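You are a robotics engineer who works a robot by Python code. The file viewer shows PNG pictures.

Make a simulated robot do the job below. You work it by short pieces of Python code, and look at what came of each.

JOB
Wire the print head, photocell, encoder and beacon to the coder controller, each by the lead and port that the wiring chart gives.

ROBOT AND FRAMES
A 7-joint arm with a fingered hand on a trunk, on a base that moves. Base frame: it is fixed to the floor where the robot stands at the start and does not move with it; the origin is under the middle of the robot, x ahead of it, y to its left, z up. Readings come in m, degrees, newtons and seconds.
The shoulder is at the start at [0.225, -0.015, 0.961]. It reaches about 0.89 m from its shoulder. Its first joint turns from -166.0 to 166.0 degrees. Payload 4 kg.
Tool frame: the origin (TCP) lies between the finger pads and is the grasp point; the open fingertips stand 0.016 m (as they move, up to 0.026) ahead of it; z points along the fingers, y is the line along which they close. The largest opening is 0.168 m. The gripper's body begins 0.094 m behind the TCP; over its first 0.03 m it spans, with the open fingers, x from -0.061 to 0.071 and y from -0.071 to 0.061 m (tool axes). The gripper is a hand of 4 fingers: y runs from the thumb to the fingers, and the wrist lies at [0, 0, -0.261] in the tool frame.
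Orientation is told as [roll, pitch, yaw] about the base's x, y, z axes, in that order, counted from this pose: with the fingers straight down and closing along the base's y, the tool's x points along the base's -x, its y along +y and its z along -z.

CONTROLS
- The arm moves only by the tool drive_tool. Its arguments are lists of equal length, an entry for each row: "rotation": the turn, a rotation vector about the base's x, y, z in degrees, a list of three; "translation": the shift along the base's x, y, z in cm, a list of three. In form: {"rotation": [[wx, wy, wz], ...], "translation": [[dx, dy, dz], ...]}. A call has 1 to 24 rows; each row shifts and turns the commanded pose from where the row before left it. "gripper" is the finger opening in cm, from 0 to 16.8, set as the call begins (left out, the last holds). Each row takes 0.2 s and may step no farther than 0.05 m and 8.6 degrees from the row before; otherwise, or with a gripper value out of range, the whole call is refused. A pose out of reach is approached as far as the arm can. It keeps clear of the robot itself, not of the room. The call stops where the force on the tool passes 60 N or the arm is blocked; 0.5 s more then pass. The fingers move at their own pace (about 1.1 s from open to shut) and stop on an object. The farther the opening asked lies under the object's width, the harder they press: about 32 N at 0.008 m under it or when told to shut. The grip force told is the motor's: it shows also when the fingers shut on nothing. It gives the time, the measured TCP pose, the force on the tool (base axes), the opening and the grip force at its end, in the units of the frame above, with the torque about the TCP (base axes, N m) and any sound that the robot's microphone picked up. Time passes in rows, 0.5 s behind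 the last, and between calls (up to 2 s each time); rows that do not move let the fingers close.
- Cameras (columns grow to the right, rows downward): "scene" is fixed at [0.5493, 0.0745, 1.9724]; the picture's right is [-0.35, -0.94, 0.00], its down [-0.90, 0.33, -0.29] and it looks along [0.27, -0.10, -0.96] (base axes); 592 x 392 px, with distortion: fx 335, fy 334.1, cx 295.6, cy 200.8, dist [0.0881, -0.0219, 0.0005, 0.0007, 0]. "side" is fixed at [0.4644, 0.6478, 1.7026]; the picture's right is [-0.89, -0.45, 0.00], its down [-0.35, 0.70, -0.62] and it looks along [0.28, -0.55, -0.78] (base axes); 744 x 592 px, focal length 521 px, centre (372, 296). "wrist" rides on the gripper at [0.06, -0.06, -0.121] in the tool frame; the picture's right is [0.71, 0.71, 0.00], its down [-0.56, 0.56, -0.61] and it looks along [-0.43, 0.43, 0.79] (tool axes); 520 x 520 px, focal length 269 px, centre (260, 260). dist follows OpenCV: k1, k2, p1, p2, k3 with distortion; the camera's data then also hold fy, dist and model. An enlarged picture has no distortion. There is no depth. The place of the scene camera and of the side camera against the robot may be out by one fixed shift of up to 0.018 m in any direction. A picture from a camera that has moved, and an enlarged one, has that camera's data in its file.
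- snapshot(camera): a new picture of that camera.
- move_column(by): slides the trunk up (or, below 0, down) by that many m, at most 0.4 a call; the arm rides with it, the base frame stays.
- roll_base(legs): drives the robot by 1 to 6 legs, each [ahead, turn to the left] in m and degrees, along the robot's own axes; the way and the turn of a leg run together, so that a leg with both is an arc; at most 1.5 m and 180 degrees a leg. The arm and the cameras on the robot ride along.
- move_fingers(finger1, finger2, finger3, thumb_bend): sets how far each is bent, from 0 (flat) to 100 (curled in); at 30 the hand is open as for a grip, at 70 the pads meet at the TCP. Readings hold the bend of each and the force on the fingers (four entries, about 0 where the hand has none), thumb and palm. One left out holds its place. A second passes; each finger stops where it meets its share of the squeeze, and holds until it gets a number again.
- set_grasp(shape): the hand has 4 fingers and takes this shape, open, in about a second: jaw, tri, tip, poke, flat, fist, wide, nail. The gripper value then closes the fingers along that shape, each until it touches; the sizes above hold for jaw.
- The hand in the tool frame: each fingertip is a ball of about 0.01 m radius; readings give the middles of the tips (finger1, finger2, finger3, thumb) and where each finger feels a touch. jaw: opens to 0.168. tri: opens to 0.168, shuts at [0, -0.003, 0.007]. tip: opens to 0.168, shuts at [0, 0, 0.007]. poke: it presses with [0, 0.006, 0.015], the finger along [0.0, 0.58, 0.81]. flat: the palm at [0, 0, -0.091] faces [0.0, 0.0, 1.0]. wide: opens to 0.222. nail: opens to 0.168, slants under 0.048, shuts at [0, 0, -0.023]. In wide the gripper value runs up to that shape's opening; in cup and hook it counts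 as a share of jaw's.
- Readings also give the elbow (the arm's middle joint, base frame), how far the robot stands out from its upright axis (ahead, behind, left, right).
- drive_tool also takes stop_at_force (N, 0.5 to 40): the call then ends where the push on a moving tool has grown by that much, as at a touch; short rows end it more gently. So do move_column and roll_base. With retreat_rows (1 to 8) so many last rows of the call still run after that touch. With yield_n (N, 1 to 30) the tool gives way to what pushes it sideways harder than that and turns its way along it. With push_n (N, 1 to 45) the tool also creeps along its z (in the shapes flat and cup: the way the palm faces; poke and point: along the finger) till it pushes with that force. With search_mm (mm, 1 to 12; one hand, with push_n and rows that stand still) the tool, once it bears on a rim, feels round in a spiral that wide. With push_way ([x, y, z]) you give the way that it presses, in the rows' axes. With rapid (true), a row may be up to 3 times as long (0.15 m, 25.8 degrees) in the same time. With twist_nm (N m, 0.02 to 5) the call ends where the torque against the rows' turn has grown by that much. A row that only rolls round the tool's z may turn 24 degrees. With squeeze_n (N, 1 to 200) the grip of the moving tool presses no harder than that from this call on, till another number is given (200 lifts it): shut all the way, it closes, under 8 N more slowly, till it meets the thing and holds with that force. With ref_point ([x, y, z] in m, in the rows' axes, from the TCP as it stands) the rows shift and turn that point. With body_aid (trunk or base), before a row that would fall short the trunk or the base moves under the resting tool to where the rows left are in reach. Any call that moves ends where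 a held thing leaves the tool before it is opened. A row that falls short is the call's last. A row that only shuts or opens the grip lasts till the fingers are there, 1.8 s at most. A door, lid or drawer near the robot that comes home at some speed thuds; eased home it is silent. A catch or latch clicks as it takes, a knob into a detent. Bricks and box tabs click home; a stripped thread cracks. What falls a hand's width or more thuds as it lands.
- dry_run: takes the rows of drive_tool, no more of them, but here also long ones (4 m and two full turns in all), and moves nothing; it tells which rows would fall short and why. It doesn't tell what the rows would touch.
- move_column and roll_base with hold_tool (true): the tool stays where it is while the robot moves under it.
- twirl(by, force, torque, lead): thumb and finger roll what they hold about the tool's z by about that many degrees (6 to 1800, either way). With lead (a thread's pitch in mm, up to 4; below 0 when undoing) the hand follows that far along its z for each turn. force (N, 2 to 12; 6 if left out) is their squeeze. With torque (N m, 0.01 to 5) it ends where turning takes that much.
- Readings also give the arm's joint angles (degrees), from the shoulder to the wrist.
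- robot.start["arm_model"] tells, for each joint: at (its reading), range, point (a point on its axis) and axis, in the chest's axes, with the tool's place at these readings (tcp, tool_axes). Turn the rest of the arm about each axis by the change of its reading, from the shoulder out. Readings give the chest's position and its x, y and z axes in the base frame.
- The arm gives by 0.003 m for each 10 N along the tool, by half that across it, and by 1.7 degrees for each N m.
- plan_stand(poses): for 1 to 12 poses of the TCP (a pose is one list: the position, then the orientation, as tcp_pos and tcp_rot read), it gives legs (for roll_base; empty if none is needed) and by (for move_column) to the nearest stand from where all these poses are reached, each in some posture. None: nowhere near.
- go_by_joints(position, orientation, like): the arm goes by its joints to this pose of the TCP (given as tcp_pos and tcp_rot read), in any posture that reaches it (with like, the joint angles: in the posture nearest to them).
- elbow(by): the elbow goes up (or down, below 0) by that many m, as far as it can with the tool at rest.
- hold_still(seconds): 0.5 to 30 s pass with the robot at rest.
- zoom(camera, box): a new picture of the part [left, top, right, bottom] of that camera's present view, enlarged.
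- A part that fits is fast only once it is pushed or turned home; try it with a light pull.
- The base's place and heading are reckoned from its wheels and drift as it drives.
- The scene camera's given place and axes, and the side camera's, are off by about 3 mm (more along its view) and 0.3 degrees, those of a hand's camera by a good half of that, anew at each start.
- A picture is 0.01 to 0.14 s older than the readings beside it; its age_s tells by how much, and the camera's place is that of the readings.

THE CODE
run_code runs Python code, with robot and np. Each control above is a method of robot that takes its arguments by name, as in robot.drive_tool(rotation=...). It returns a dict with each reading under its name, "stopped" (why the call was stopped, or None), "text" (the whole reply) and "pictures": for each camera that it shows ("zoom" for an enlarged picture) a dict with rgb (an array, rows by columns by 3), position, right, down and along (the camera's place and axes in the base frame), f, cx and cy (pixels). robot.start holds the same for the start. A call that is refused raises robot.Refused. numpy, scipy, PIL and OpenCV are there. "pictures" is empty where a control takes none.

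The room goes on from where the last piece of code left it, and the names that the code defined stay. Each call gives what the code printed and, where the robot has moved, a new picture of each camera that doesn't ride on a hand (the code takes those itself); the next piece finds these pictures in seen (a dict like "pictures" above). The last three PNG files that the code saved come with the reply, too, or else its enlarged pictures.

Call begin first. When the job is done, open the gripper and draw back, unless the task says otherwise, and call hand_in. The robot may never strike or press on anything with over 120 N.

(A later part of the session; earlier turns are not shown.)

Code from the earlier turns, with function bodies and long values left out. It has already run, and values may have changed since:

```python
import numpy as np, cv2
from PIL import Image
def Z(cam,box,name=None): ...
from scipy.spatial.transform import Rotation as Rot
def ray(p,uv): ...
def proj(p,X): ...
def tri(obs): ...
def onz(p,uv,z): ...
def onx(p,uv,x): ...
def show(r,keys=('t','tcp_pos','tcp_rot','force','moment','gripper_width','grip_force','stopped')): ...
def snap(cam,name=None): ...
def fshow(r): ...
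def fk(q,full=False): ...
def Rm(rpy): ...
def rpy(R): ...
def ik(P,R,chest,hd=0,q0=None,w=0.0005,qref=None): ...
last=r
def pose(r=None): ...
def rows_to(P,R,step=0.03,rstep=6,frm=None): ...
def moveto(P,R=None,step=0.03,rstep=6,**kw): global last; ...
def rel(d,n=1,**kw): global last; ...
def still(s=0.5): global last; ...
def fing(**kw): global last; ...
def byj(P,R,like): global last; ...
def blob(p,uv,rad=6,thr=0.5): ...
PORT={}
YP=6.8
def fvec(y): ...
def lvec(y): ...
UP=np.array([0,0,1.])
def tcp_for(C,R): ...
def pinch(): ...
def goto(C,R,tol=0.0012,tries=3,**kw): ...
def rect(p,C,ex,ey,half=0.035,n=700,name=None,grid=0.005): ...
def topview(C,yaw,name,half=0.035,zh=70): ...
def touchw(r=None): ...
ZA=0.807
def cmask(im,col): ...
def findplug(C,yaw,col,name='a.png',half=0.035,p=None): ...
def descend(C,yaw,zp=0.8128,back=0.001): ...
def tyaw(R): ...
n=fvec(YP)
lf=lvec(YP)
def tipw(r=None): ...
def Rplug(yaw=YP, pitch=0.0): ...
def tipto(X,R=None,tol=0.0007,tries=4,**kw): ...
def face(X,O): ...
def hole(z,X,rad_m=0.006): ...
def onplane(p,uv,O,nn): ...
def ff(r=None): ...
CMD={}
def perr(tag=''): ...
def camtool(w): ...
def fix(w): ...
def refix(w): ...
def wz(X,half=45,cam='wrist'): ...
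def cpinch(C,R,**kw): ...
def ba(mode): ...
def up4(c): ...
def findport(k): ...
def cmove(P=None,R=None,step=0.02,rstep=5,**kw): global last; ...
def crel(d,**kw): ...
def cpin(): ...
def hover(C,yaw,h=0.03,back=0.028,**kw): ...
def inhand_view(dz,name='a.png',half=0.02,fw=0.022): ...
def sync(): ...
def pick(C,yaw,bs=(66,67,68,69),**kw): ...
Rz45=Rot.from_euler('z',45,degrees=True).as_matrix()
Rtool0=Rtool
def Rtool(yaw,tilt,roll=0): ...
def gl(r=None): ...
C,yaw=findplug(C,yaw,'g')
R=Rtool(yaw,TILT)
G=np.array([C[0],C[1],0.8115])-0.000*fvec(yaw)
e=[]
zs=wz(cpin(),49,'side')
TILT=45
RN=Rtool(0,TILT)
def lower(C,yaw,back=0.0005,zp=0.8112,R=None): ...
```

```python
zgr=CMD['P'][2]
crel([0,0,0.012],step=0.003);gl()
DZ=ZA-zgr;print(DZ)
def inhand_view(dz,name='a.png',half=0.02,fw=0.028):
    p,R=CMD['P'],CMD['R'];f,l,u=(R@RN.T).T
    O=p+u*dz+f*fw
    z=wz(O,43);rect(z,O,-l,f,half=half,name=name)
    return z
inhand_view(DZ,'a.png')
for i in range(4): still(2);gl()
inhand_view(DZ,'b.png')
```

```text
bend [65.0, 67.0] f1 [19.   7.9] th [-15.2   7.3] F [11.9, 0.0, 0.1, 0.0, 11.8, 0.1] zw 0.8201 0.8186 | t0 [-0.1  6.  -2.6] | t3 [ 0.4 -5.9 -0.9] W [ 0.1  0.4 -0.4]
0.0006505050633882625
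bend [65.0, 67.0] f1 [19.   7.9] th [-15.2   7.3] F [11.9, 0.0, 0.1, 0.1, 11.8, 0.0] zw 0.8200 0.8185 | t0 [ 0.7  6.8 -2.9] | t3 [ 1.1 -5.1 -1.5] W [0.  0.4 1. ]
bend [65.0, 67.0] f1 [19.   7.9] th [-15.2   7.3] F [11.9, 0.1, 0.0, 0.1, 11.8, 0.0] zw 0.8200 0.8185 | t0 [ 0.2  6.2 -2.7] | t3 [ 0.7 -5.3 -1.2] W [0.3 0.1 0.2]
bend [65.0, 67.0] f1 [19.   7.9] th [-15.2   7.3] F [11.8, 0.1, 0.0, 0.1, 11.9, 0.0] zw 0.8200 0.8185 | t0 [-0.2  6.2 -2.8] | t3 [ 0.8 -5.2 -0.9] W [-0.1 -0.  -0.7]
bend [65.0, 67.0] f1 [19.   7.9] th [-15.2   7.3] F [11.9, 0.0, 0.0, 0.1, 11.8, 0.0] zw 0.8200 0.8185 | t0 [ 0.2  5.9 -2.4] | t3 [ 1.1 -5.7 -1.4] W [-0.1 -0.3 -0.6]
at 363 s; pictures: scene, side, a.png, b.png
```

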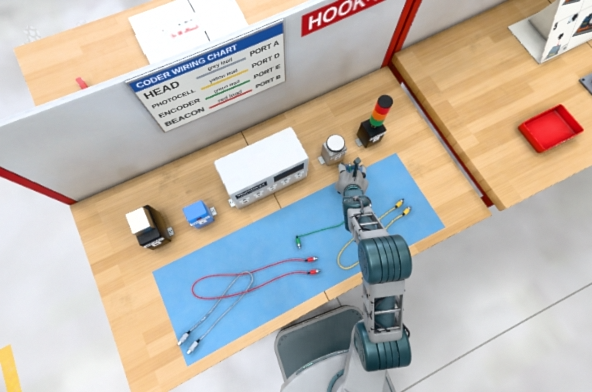

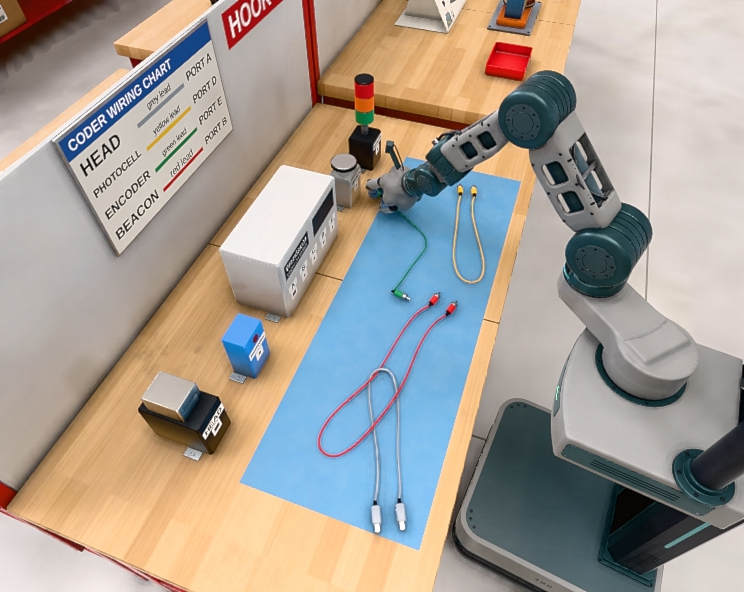

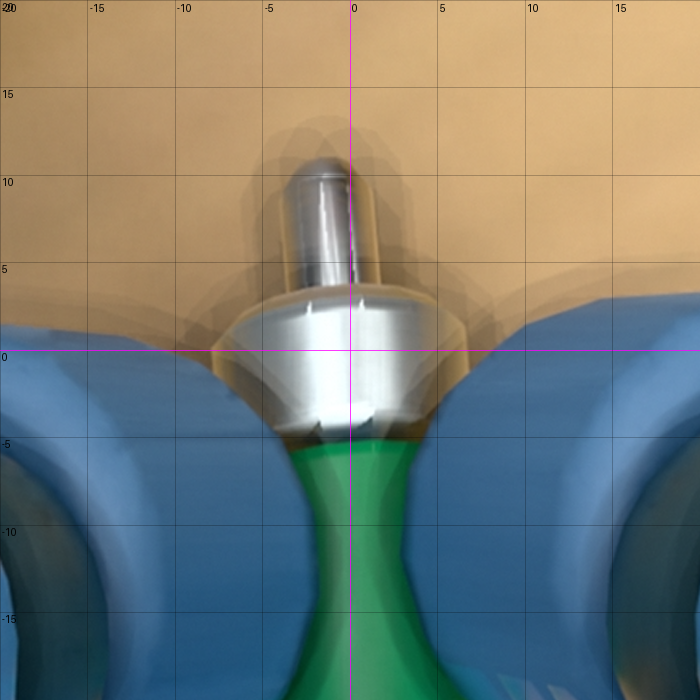

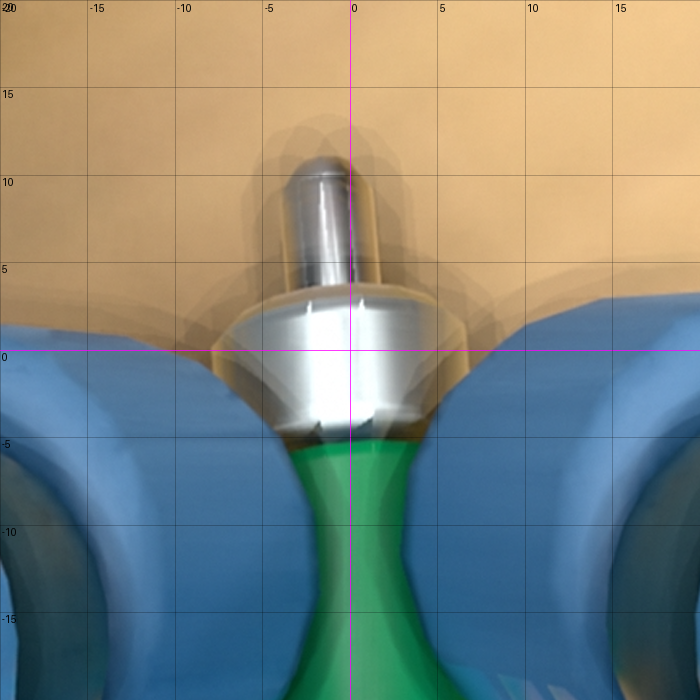

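```python
HAND={'tip':np.array([0.0386,0.0013,-0.0008]),'yaw':3.0,'pitch':0.}
def ctip(): return CMD['P']+CMD['R']@RN.T@HAND['tip']
def tipto(X,R=None,**kw):
    R=Rplug() if R is None else R
    return cmove(X-R@RN.T@HAND['tip'],R,**kw)
def look(PE,gap=None,names=('a.png','c.png')):
    # wrist view on the plane of the tip; side view enlarged around the hole
    t=ctip();z=wz(PE,43);out={}
    try:
        h=hole(z,PE);H=onz(z,h,t[2]);print('wrist: hole seen on tip plane, from tip',face(H,t),' hole at z=.85 from port',face(onz(z,h,0.85),PE));out['H']=onz(z,h,0.85)
    except Exception as e: print('no hole',e)
    rect(z,t,-lf,n,half=0.02,name=names[0])
    zs=wz(PE,49,'side');a=proj(zs,PE)+[-4.5,-12.5];b=proj(zs,t)+[-4.5,-12.5]
    x0,y0=int(a[0])-50,int(a[1])-60
    I=Image.fromarray(zs['rgb']).crop((x0,y0,x0+140,y0+120)).resize((840,720),Image.BICUBIC)
    I.save(names[1]);out['zs']=zs;out['o']=np.array([x0,y0]);out['z']=z
    print('side: expected tip-hole (px in crop)',np.round((b-a)*6),' per mm n,l,z',[np.round((proj(zs,PE+d*0.001)-proj(zs,PE))*6,1) for d in (n,lf,UP)])
    return out
PE=PORT['enc'].copy()
crel([0,0,0.03]-0.01*n,step=0.01)
tipto(PE-0.025*n,step=0.01,rstep=4);gl();print(last['joint angles'])
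tipto(PE-0.006*n,step=0.003);cmove();perr();gl()
L=look(PE)
```

```text
bend [65.0, 67.0] f1 [19.   7.9] th [-15.2   7.3] F [11.5, 0.0, 0.0, 0.0, 11.3, 0.1] zw 0.8553 0.8539 | t0 [-0.   6.9 -2.5] | t3 [ 0.5 -5.  -1.8] W [ 0.9 -0.1  0.7]
[54.0, -31.0, 35.7, 106.0, -18.9, -3.3, 114.2]
 err [ 1.6 -0.6 -0.6] rot [ 0.2 -0.2  0.2]
bend [65.0, 67.0] f1 [19.   7.9] th [-15.2   7.3] F [11.4, 0.1, 0.0, 0.1, 11.2, 0.1] zw 0.8539 0.8525 | t0 [ 0.4  6.9 -2.5] | t3 [ 0.4 -4.7 -1.6] W [-0.2  0.1 -0.7]
wrist: hole seen on tip plane, from tip [ 4.8 -1.3  0. ]  hole at z=.85 from port [-1.2 -1.3  0. ]
side: expected tip-hole (px in crop) [81. 20.]  per mm n,l,z [array([-13.6,  -3.3]), array([-5.2,  9. ]), array([ -0.3, -11.4])]
at 368 s; pictures: scene, side, a.png, c.png
```

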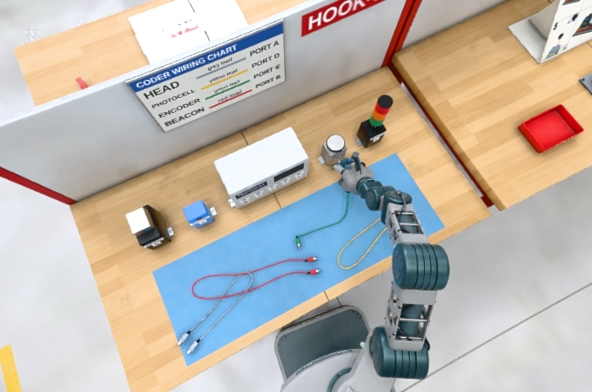

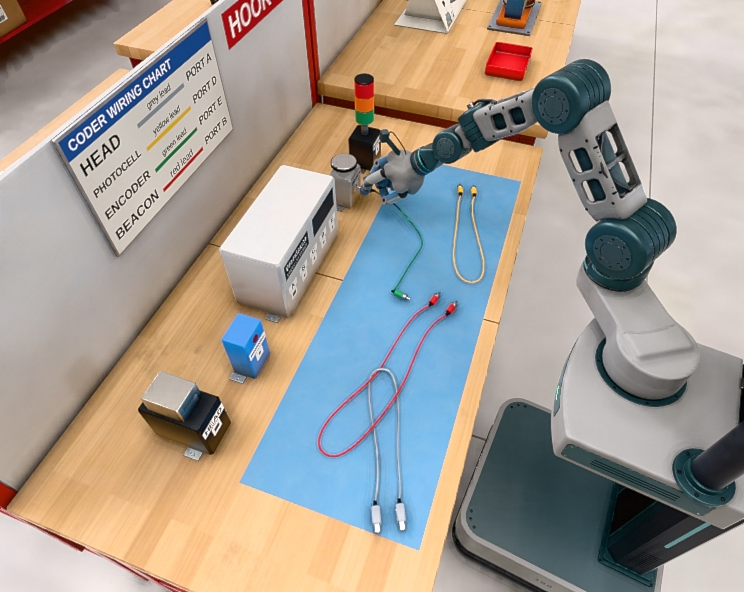

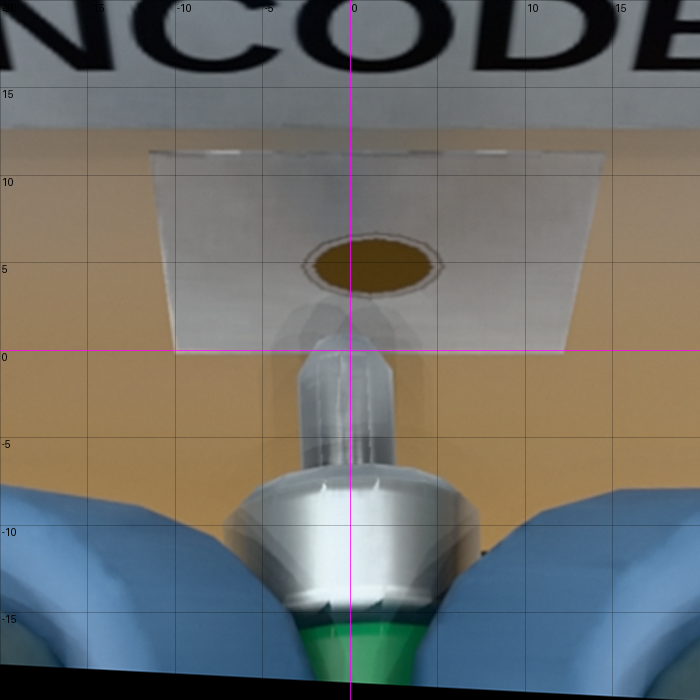

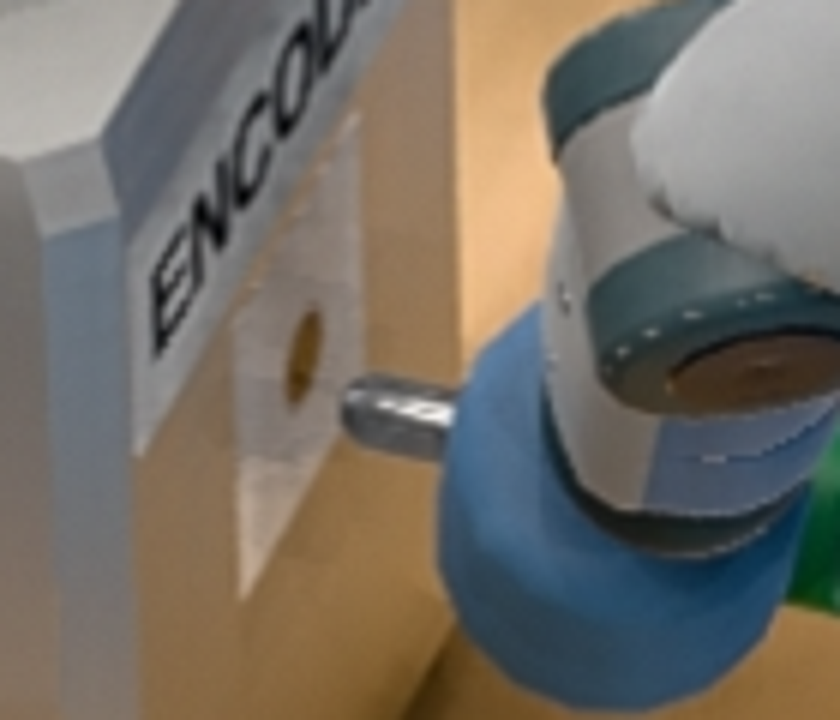

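```python
def rel3(du,dv,wf,wl,PE):
    # tip minus hole: side crop px (du,dv); wrist apparent forward wf, left wl (mm)
    zs=L['zs'];J=np.array([(proj(zs,PE+d*0.001)-proj(zs,PE))*6 for d in (n,lf,UP)]).T
    v=PE-L['z']['position'];A=np.vstack([J/4,np.array([[1,0,-(v@n)/v[2]],[0,1,-(v@lf)/v[2]]])/0.2])
    y=np.r_[du/4,dv/4,wf/0.2,wl/0.2];x=np.linalg.lstsq(A,y,rcond=None)[0];print('tip-hole n,l,z',np.round(x,2),'res',np.round(A@x-y,1));return x
x=rel3(43,47,-4.8,1.55,PE)
X=ctip()-0.001*(x[1]*lf+x[2]*UP)
HAND['pitch']=-3;HAND['yaw']=3.5
tipto(X,step=0.002);cmove();perr();gl()
L=look(PE)
```

```text
tip-hole n,l,z [-3.82  1.52 -1.92] res [ 0.4  0.2  0.3 -0. ]
 err [-0.2  0.3 -0.7] rot [-0.   0.1  0.1]
bend [65.0, 67.0] f1 [19.   7.9] th [-15.2   7.3] F [11.4, 0.0, 0.0, 0.0, 11.2, 0.0] zw 0.8544 0.8529 | t0 [ 0.1  6.2 -2.1] | t3 [ 0.3 -5.6 -2.2] W [ 0.7  0.4 -0.1]
wrist: hole seen on tip plane, from tip [3.9 0.2 0. ]  hole at z=.85 from port [-1.  -1.4  0. ]
side: expected tip-hole (px in crop) [ 89. -16.]  per mm n,l,z [array([-13.6,  -3.3]), array([-5.2,  9. ]), array([ -0.3, -11.4])]
at 369 s; pictures: scene, side, a.png, c.png
```

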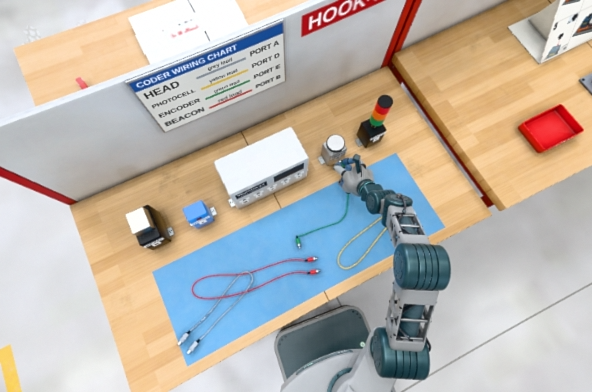

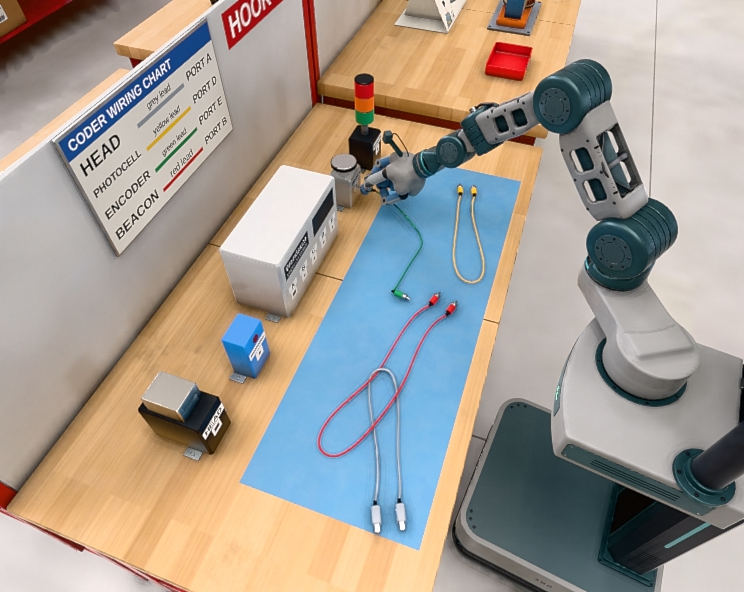

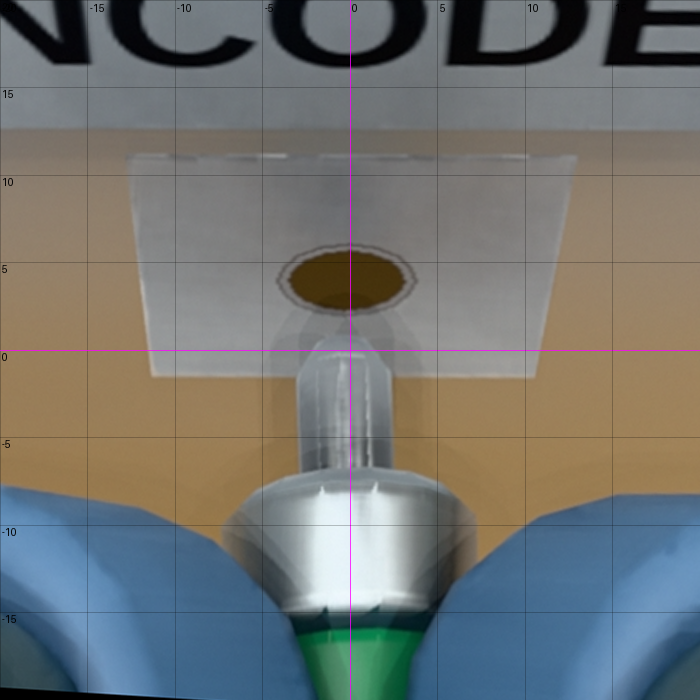

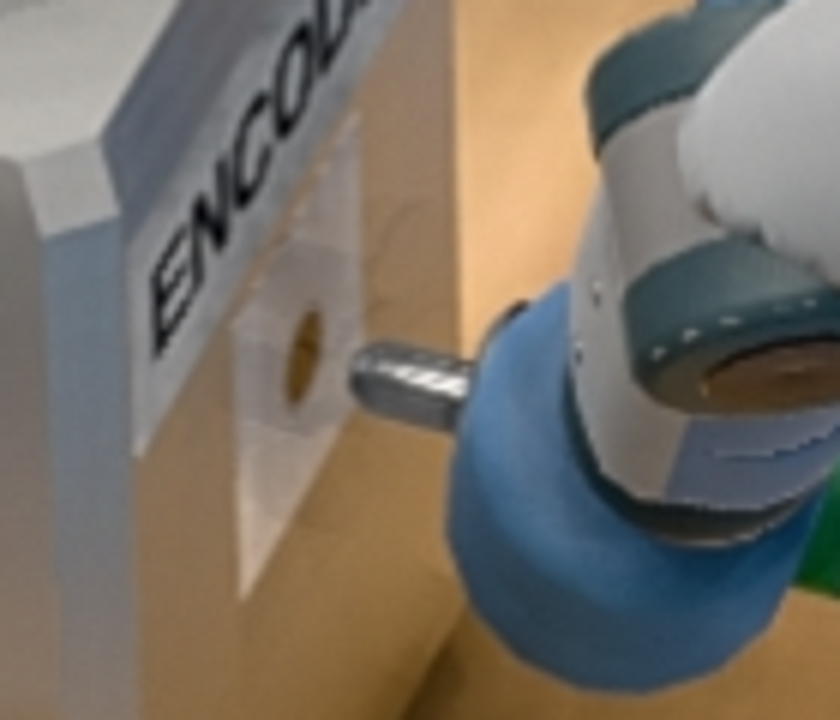

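```python
def snd(r=None):
    r=r or last
    return [l for l in r['text'].split('\n') if 'sound' in l or 'click' in l or 'thud' in l or 'heard' in l]
def push(steps,ds=0.001,fmax=5,d0=0):
    global last
    for i in range(steps):
        last=robot.drive_tool(rotation=[[0,0,0]]*3,translation=[list(100*ds*n),[0,0,0],[0,0,0]]);CMD['P']=CMD['P']+ds*n
        F=ff();f=last['finger forces']
        print('d %.1f'%(d0+1000*ds*(i+1)),'F',F,'lag',face(pose()[0],CMD['P']),'grip',f[0],f[4],snd(),last['stopped'] or '')
        if last['stopped']: CMD['P'],CMD['R']=pose();break
        if -F[0]>fmax or max(abs(F[1]),abs(F[2]))>4 or min(f[0],f[4])<5: break
    return d0+1000*ds*(i+1)
d=push(14,d0=-3.8)
gl();L=look(PE)
```

```text
d -2.8 F [-0.5  0.4 -0.3] lag [-1.1  0.3 -0.7] grip 11.4 11.2 [] 
d -1.8 F [-0.3  0.2 -0.2] lag [ 1.1 -0.5 -0.2] grip 11.5 11.2 [] 
d -0.8 F [-0.2 -0.1 -0.1] lag [ 0.5 -0.8 -0. ] grip 11.4 11.2 [] 
d 0.2 F [-0.2  0.2 -0.8] lag [ 0.6 -0.9  1.1] grip 11.4 11.2 [] 
d 1.2 F [ 0.4  0.1 -0.2] lag [-0.4 -0.8  1.1] grip 11.4 11.2 [] 
d 2.2 F [-0.4 -0.4  0.1] lag [-1.1 -0.3  0.6] grip 0.0 0.1 [] stopped in row 3: the held thing left the tool; the commanded pose is now the measured one
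bend [67.0, 67.0] f1 [15.8  7.5] th [-15.5   5.7] F [0.0, 0.0, 0.0, 0.1, 0.1, 0.1] zw 0.8544 0.8555 W [ 0.7 -0.1 -0.1]
wrist: hole seen on tip plane, from tip [-0.5  1.3  0. ]  hole at z=.85 from port [-0.4 -0.5  0. ]
side: expected tip-hole (px in crop) [ 23. -40.]  per mm n,l,z [array([-13.6,  -3.3]), array([-5.2,  9. ]), array([ -0.3, -11.4])]
at 374 s; pictures: scene, side, a.png, c.png
```

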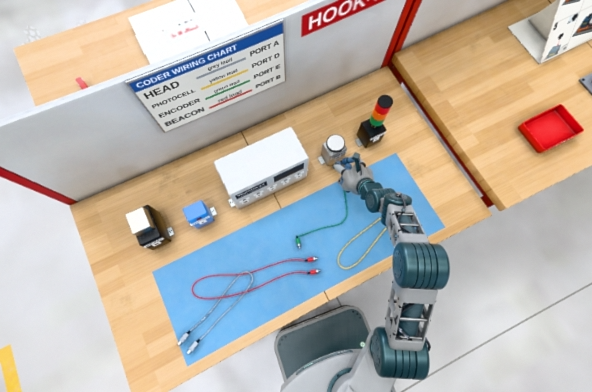

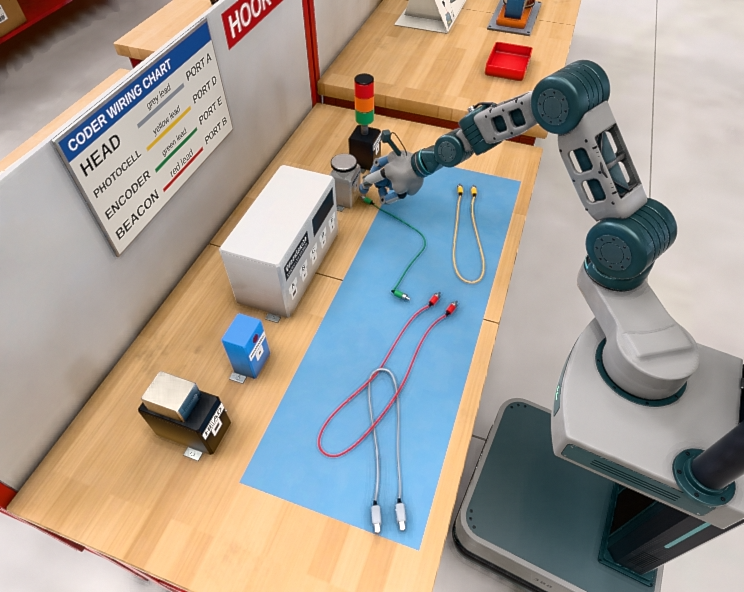

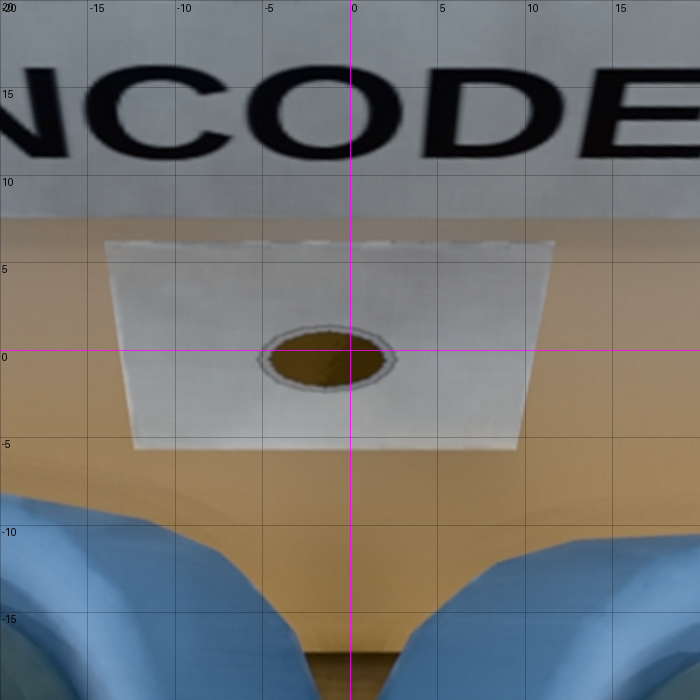

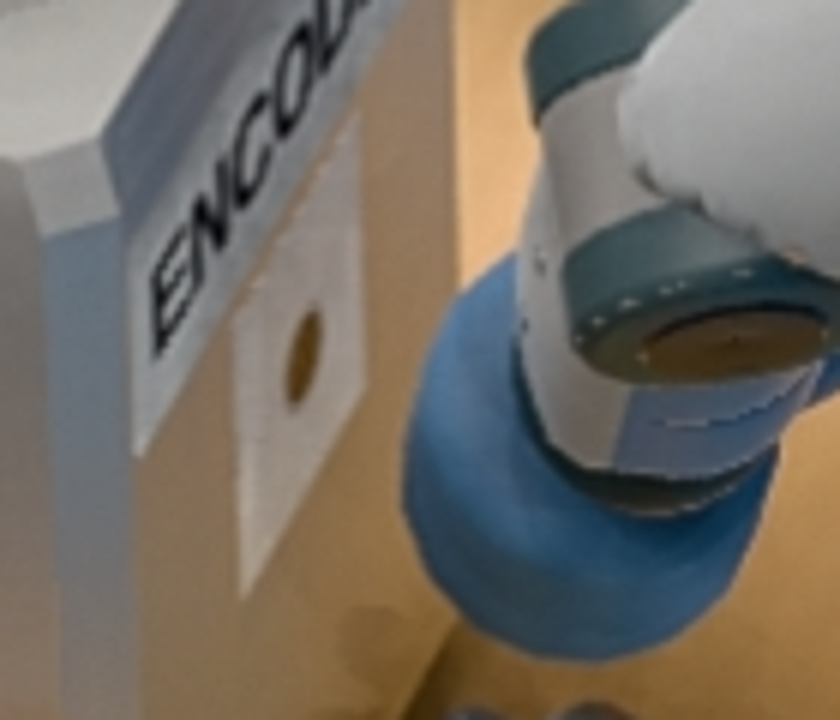

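```python
crel(-0.025*n+[0,0,0.0]);fing(finger1=62,thumb_bend=62);sync();cmove()
w=fix(snap('wrist','b.png'))
zs=wz([0.92,-0.23,0.81],49,'side');Image.fromarray(zs['rgb']).save('c.png')
rect(up4(w),np.array([0.93,-0.24,ZA]),-lf,n,half=0.05,name='a.png')
```

```text
at 377 s; pictures: scene, side, b.png, c.png, a.png
```

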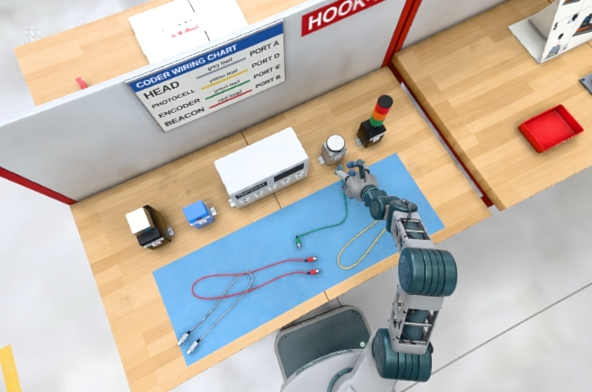

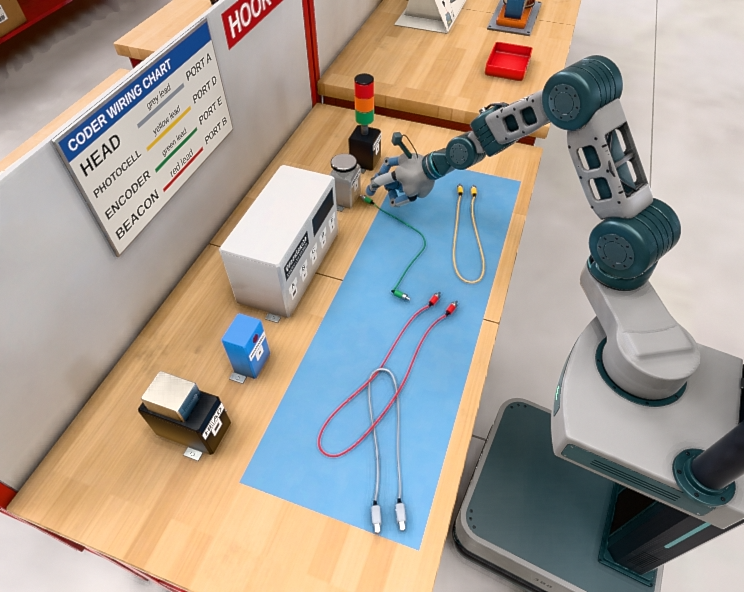

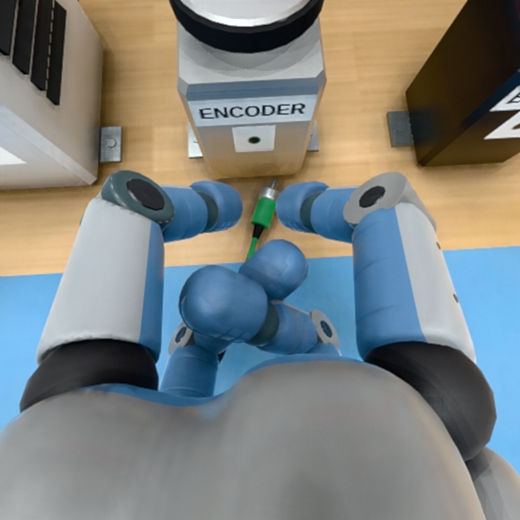

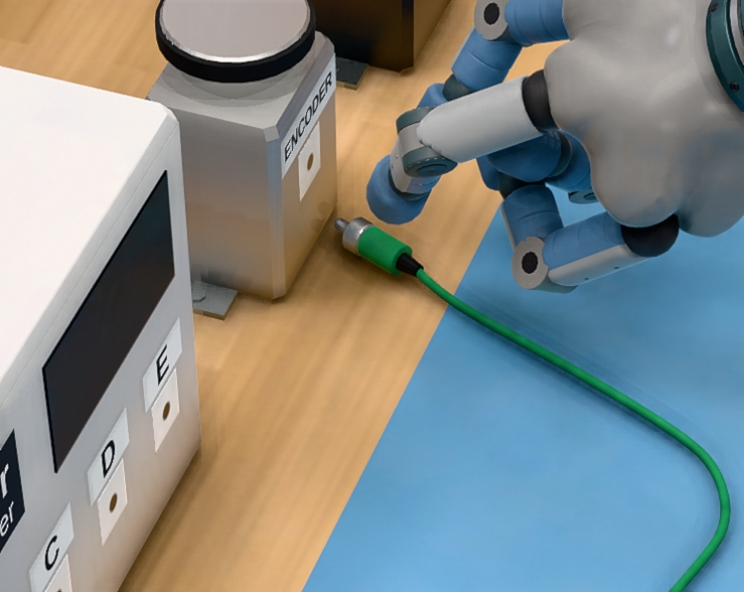

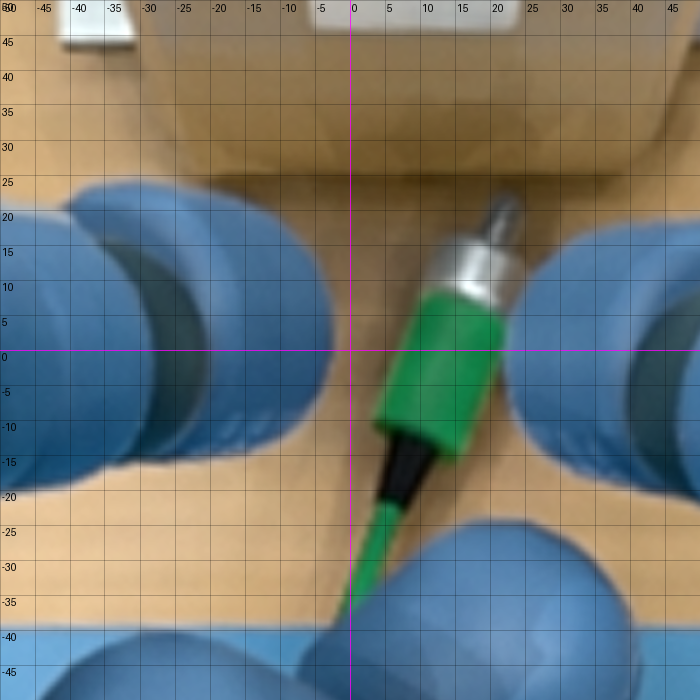

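```python
C=np.array([0.93,-0.24,ZA])-0.003*n-0.013*lf;yaw=YP-20
hover(C,yaw,h=0.03,back=0.02)
C,yaw=findplug(C,yaw,'g');print(C,yaw)
def pick(C,yaw,bs=(64,65,66,67),**kw):
    global DZ
    lower(C,yaw,**kw)
    for b in bs:
        fing(finger1=b,thumb_bend=b);gl()
    DZ=ZA-CMD['P'][2]-0.0025
    crel([0,0,0.010],step=0.003);gl()
pick(C,yaw,back=0.002,zp=0.8108)
inhand_view(DZ,'b.png')
```

```text
width 0.0131 len 0.0214 off [ 0.0006 -0.0008] dyaw -1.0
[ 0.9276 -0.2536  0.807 ] -14.2
offset [0.3 0.  0.3] [0.6 0.5 0.9]
bend [62.0, 62.0] f1 [25.6  6.8] th [-27.   6.] F [0.0, 0.0, 0.0, 0.0, 0.1, 0.0] zw 0.8138 0.8153 W [-0.2  0.5 -0.3]
bend [64.0, 63.0] f1 [21.8  7.1] th [-23.7   6.4] F [0.0, 0.0, 0.0, 0.0, 0.0, 0.0] zw 0.8121 0.8136 W [-0.  -0.  -0.2]
bend [65.0, 65.0] f1 [20.2  7.2] th [-20.1   5.6] F [3.2, 0.0, 0.0, 0.1, 2.8, 0.0] zw 0.8104 0.8116 | t0 [ 0.   8.8 -3.5] | t3 [ 0.1 -7.3 -3. ] W [0.8 1.1 1.5]
bend [65.0, 65.0] f1 [18.9  8.1] th [-17.3   5.7] F [9.7, 0.0, 0.0, 0.0, 8.8, 0.1] zw 0.8101 0.8113 | t0 [-0.6  7.1 -2.2] | t3 [ 0.7 -5.2 -3.5] W [0.9 0.3 1.9]
bend [65.0, 67.0] f1 [18.9  8.1] th [-17.2   7.8] F [12.6, 0.0, 0.1, 0.0, 12.7, 0.0] zw 0.8118 0.8112 | t0 [ 0.8  5.7 -2.2] | t3 [-0.8 -6.7 -2.7] W [0.9 0.7 3.8]
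bend [65.0, 67.0] f1 [18.9  8.1] th [-16.1   6.5] F [12.7, 0.0, 0.0, 0.0, 12.4, 0.1] zw 0.8185 0.8184 | t0 [-1.1  5.6 -2. ] | t3 [ 1.5 -6.2 -2.4] W [ 0.4 -0.1  0. ]
at 389 s; pictures: scene, side, a.png, b.png
```

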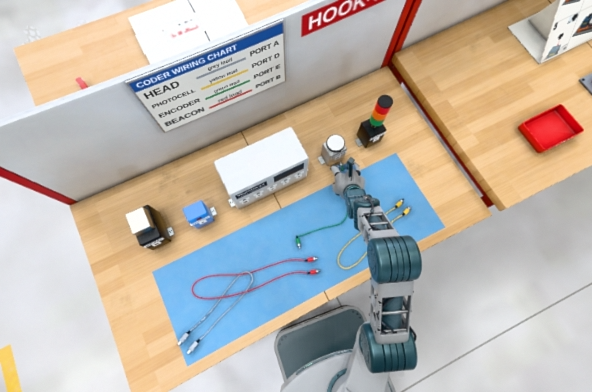

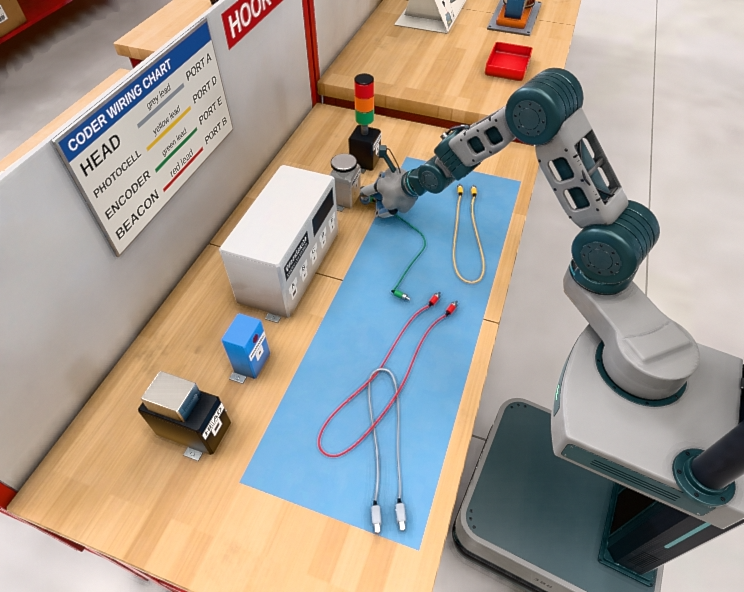

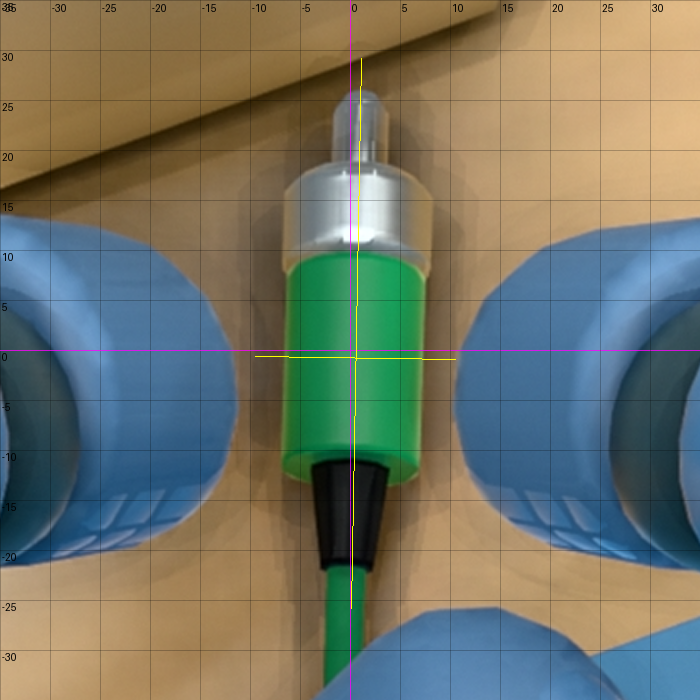

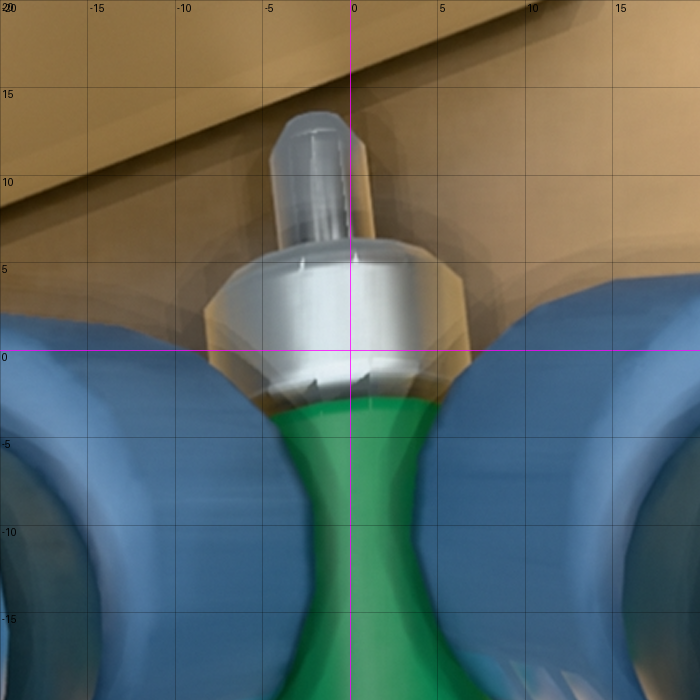

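```python
HAND={'tip':np.array([0.0406,0.0019,DZ]),'yaw':5.5,'pitch':-2.}
crel(-0.008*n+[0,0,0.002],step=0.004)
X=PE-0.006*n;X[2]=0.817
tipto(X,step=0.004,rstep=3);gl()
frames=[]
def step1(ds):
    global last
    last=robot.drive_tool(rotation=[[0,0,0]]*4,translation=[list(100*np.array(ds))]+[[0,0,0]]*3);CMD['P']=CMD['P']+ds
    if last['stopped']: print(last['stopped']);CMD['P'],CMD['R']=pose()
d=-6
for i in range(30):
    ds=0.001 if d<-2.5 else 0.0004
    step1(ds*n);d+=ds*1000;F=ff();print('d %.1f'%d,F,face(pose()[0],CMD['P']),end=' ');gl()
    if d>-1.5:
        z=Z('wrist',[217,140,303,226]);frames.append(cv2.resize(z['rgb'],(260,260)))
    if last['stopped'] or -F[0]>7: break
fr=frames[-12:]
while len(fr)%4: fr.append(0*fr[0])
Image.fromarray(np.vstack([np.hstack(fr[i:i+4]) for i in range(0,len(fr),4)])).save('a.png')
```

```text
bend [65.0, 67.0] f1 [18.9  8.1] th [-16.1   6.5] F [12.3, 0.0, 0.0, 0.0, 12.1, 0.0] zw 0.8216 0.8213 | t0 [-0.7  7.1 -1.9] | t3 [ 1.4 -6.4 -1.7] W [-0.4  0.1 -1.2]
d -5.0 [-0.3 -0.  -0.2] [-0.7 -0.4  0.9] bend [65.0, 67.0] f1 [18.9  8.1] th [-16.1   6.5] F [12.3, 0.0, 0.1, 0.0, 12.3, 0.0] zw 0.8218 0.8216 | t0 [-0.4  5.9 -2.1] | t3 [ 1.1 -6.7 -1.8] W [0.3 0.8 0.1]
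d -4.0 [-0.4  0.2 -0. ] [-0.8  0.3  0.4] bend [65.0, 67.0] f1 [18.9  8.1] th [-16.1   6.5] F [12.3, 0.1, 0.0, 0.0, 12.2, 0.0] zw 0.8213 0.8211 | t0 [-0.3  6.6 -1.8] | t3 [ 0.6 -5.8 -3. ] W [-0.3  0.5 -0.4]
d -3.0 [-0.4  0.   0. ] [-1.3 -0.5  0. ] bend [65.0, 67.0] f1 [18.9  8.1] th [-16.1   6.5] F [12.4, 0.0, 0.1, 0.0, 12.1, 0.0] zw 0.8209 0.8207 | t0 [-0.7  6.6 -2.6] | t3 [ 1.2 -6.6 -2.4] W [ 0.8  0.3 -1.1]
d -2.0 [-0.   0.1 -0.4] [-0.  -0.3  0.5] bend [65.0, 67.0] f1 [18.9  8.1] th [-16.1   6.5] F [12.3, 0.1, 0.0, 0.0, 12.1, 0.0] zw 0.8214 0.8212 | t0 [-1.1  6.4 -1.7] | t3 [ 1.9 -6.7 -2. ] W [-0.1  0.8  0.3]
d -1.6 [ 0.1 -0.2 -0.6] [-0.5 -0.3 -0.6] bend [65.0, 67.0] f1 [18.9  8.1] th [-16.1   6.5] F [12.3, 0.0, 0.1, 0.0, 12.2, 0.0] zw 0.8203 0.8201 | t0 [-0.7  6.2 -1.9] | t3 [ 1.2 -5.9 -2.7] W [ 0.2  0.1 -0.2]
d -1.2 [-0.1 -0.1  0.2] [-0.8 -0.3 -0.6] bend [65.0, 67.0] f1 [18.9  8.1] th [-16.1   6.5] F [12.2, 0.0, 0.1, 0.0, 12.0, 0.0] zw 0.8203 0.8201 | t0 [-0.6  5.9 -1.4] | t3 [ 1.2 -6.9 -2.4] W [-0.8 -1.1  0.3]
d -0.8 [-0.4  0.4 -0.3] [-1.2 -0.4 -0.1] bend [65.0, 67.0] f1 [18.9  8.1] th [-16.1   6.5] F [12.2, 0.1, 0.1, 0.0, 12.1, 0.0] zw 0.8208 0.8206 | t0 [-0.6  7.1 -2.8] | t3 [ 0.8 -5.6 -2.5] W [-0.5  0.2 -0.8]
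d -0.4 [-0.2 -0.1 -0. ] [-0.7  0.5 -0.7] bend [65.0, 67.0] f1 [18.9  8.1] th [-16.1   6.5] F [12.1, 0.1, 0.1, 0.1, 12.1, 0.1] zw 0.8202 0.8200 | t0 [-0.7  7.  -2.2] | t3 [ 1.  -6.1 -2.4] W [ 0.3 -0.2  0.1]
d -0.0 [ 0.4 -0.1 -0.3] [-1.2  0.5 -0.7] bend [65.0, 67.0] f1 [18.9  8.1] th [-16.1   6.5] F [12.2, 0.0, 0.1, 0.0, 12.1, 0.1] zw 0.8202 0.8200 | t0 [-0.6  7.  -3.1] | t3 [ 1.  -6.4 -2.7] W [-0.4  0.9  0.4]
d 0.4 [-1.4  0.1 -0. ] [-1.1 -0.  -0.7] bend [65.0, 67.0] f1 [18.9  8.1] th [-16.1   6.5] F [12.7, 0.1, 0.0, 0.0, 12.9, 0.0] zw 0.8202 0.8200 | t0 [-1.8  6.3 -2.3] | t3 [ 1.  -5.9 -2.5] W [-2.   0.5  0.1]
d 0.8 [-2.3 -0.4 -0.6] [-1.9  0.6  0. ] bend [65.0, 67.0] f1 [18.9  8.1] th [-16.1   6.5] F [13.3, 0.0, 0.0, 0.1, 13.1, 0.0] zw 0.8208 0.8207 | t0 [-1.4  4.8 -2.2] | t3 [ 0.8 -4.9 -3.1] W [-3.2 -0.  -0.9]
d 1.2 [-2.7 -0.2 -0.4] [-2.3  0.6  0. ] bend [65.0, 67.0] f1 [18.9  8.1] th [-16.1   6.5] F [13.3, 0.1, 0.1, 0.0, 13.1, 0.0] zw 0.8208 0.8207 | t0 [-0.6  5.9 -3. ] | t3 [ 1.4 -5.4 -2.6] W [-2.9 -0.9 -0.8]
d 1.6 [-4.3  1.1  0.2] [-1.5  0.1  0.2] bend [67.0, 66.0] f1 [16.1  6.9] th [-18.8   7.2] F [11.2, 0.1, 0.0, 0.0, 10.4, 0.0] zw 0.8210 0.8216 | t0 [ 1.   5.7 -2.9] | t3 [ 0.1 -5.7 -3.4] W [-3.1  1.   0.5]
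d 2.0 [-1.3  0.7 -0.2] [-0.5 -1.4  0.5] bend [67.0, 66.0] f1 [15.   5.6] th [-19.5   7.3] F [10.9, 0.0, 0.1, 0.1, 10.1, 0.1] zw 0.8211 0.8223 | t0 [ 2.1  6.6 -3.5] | t3 [-1.1 -6.3 -3.6] W [-1.3  0.7  1.2]
d 2.4 [-1.4  0.3 -0.2] [-1.2 -1.3  0.4] bend [67.0, 66.0] f1 [15.   5.6] th [-19.5   7.3] F [11.0, 0.0, 0.1, 0.1, 10.2, 0.0] zw 0.8210 0.8222 | t0 [ 2.3  6.2 -2.6] | t3 [-1.1 -6.4 -2.6] W [-1.3 -0.8 -0.9]
d 2.8 [-2.2  0.7  0.5] [-1.  -1.9 -0.8] bend [67.0, 66.0] f1 [15.   5.6] th [-19.5   7.3] F [11.3, 0.1, 0.1, 0.1, 10.7, 0.0] zw 0.8198 0.8210 | t0 [ 2.5  5.8 -2.7] | t3 [-0.6 -6.  -3.5] W [-1.8  0.1 -0.4]
d 3.2 [-2.4  0.2  0.4] [-1.3 -1.8 -0.8] bend [67.0, 66.0] f1 [15.   5.6] th [-19.5   7.3] F [11.4, 0.0, 0.1, 0.0, 10.8, 0.0] zw 0.8198 0.8210 | t0 [ 2.4  6.9 -1.7] | t3 [-1.  -5.4 -3.6] W [-2.8  0.8 -0.6]
d 3.6 [-4.9  0.6  0.2] [-1.4 -2.  -0.7] bend [68.0, 66.0] f1 [15.   5.6] th [-19.5   7.3] F [12.4, 0.1, 0.0, 0.1, 11.6, 0.1] zw 0.8199 0.8210 | t0 [ 2.6  5.4 -2.7] | t3 [-1.8 -5.9 -4.3] W [-5.1 -0.3  1.1]
d 4.0 [-4.6  0.7  0.8] [-1.8 -2.  -0.7] bend [68.0, 66.0] f1 [15.   5.6] th [-19.5   7.3] F [12.6, 0.0, 0.0, 0.1, 11.5, 0.0] zw 0.8199 0.8210 | t0 [ 3.8  6.1 -3.2] | t3 [-0.8 -5.9 -3.4] W [-4.7  0.6  0.4]
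d 4.4 [-4.3  0.6  0.5] [-2.2 -2.  -0.7] bend [68.0, 66.0] f1 [15.   5.6] th [-19.5   7.3] F [12.6, 0.0, 0.1, 0.1, 11.5, 0.1] zw 0.8199 0.8210 | t0 [ 3.   5.9 -3. ] | t3 [-1.2 -5.9 -3.5] W [-4.7  0.6 -0. ]
d 4.8 [-4.9  0.8  0.6] [-2.6 -2.1 -0.7] bend [68.0, 66.0] f1 [15.   5.6] th [-19.5   7.3] F [12.8, 0.0, 0.0, 0.1, 11.8, 0.1] zw 0.8199 0.8210 | t0 [ 3.5  5.4 -3.1] | t3 [-0.5 -6.6 -3.2] W [-5.3 -0.3  0.6]
d 5.2 [-5.   0.7  0.3] [-3.  -2.1 -0.7] bend [68.0, 66.0] f1 [15.   5.6] th [-19.5   7.3] F [12.8, 0.0, 0.1, 0.0, 11.9, 0.0] zw 0.8199 0.8210 | t0 [ 2.9  6.4 -3.4] | t3 [-0.6 -6.3 -3.3] W [-4.5  0.3 -0.1]
d 5.6 [-2.3  0.1  0.5] [-0.8 -1.9  0. ] bend [67.0, 67.0] f1 [16.5  7.4] th [-14.3   5.8] F [1.1, 0.0, 0.0, 0.1, 0.0, 0.1] zw 0.8205 0.8200 | t0 [-0.5  3.3 -7.1] W [ 1.2 -0.1  0.5]
d 6.0 [-0.2 -0.3  0.1] [-0.7 -2.2 -0.4] bend [67.0, 67.0] f1 [16.5  7.4] th [-16.6   5.9] F [0.0, 0.1, 0.0, 0.1, 0.0, 0.0] zw 0.8201 0.8204 W [-0.4 -0.3  0.2]
d 6.4 [-0.1  0.1 -0. ] [-0.2 -2.3  0.9] bend [67.0, 67.0] f1 [16.5  7.4] th [-16.6   5.9] F [0.0, 0.0, 0.0, 0.0, 0.0, 0.0] zw 0.8214 0.8217 W [ 0.1 -0.3  0.4]
d 6.8 [-0.1  0.2  0.1] [-0.6 -2.3  0.9] bend [67.0, 67.0] f1 [16.5  7.4] th [-16.6   5.9] F [0.0, 0.1, 0.1, 0.1, 0.0, 0.1] zw 0.8214 0.8217 W [-0.3 -0.4 -0.1]
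d 7.2 [ 0.4 -0.2 -0.2] [-0.8 -0.8  0.3] bend [67.0, 67.0] f1 [16.5  7.4] th [-16.6   5.9] F [0.0, 0.0, 0.0, 0.1, 0.2, 0.0] zw 0.8208 0.8211 W [-0.1  0.1 -1.1]
d 7.6 [-0.1  0.1 -0.1] [-1.1 -0.8  0.3] bend [67.0, 67.0] f1 [16.5  7.4] th [-16.6   5.9] F [0.0, 0.0, 0.1, 0.0, 0.1, 0.1] zw 0.8208 0.8211 W [-0.2  0.   0.3]
d 8.0 [ 0.   0.1 -0.1] [-1.5 -0.8  0.3] bend [67.0, 67.0] f1 [16.5  7.4] th [-16.6   5.9] F [0.0, 0.1, 0.0, 0.0, 0.0, 0.1] zw 0.8208 0.8211 W [-0.9  0.5  0. ]
d 8.4 [-0.2 -0.   0.2] [-0.1 -1.1  0.8] bend [67.0, 67.0] f1 [16.5  7.4] th [-16.6   5.9] F [0.0, 0.0, 0.0, 0.1, 0.0, 0.0] zw 0.8213 0.8216 W [-0.3 -0.1  1. ]
at 422 s; pictures: scene, side, a.png
```

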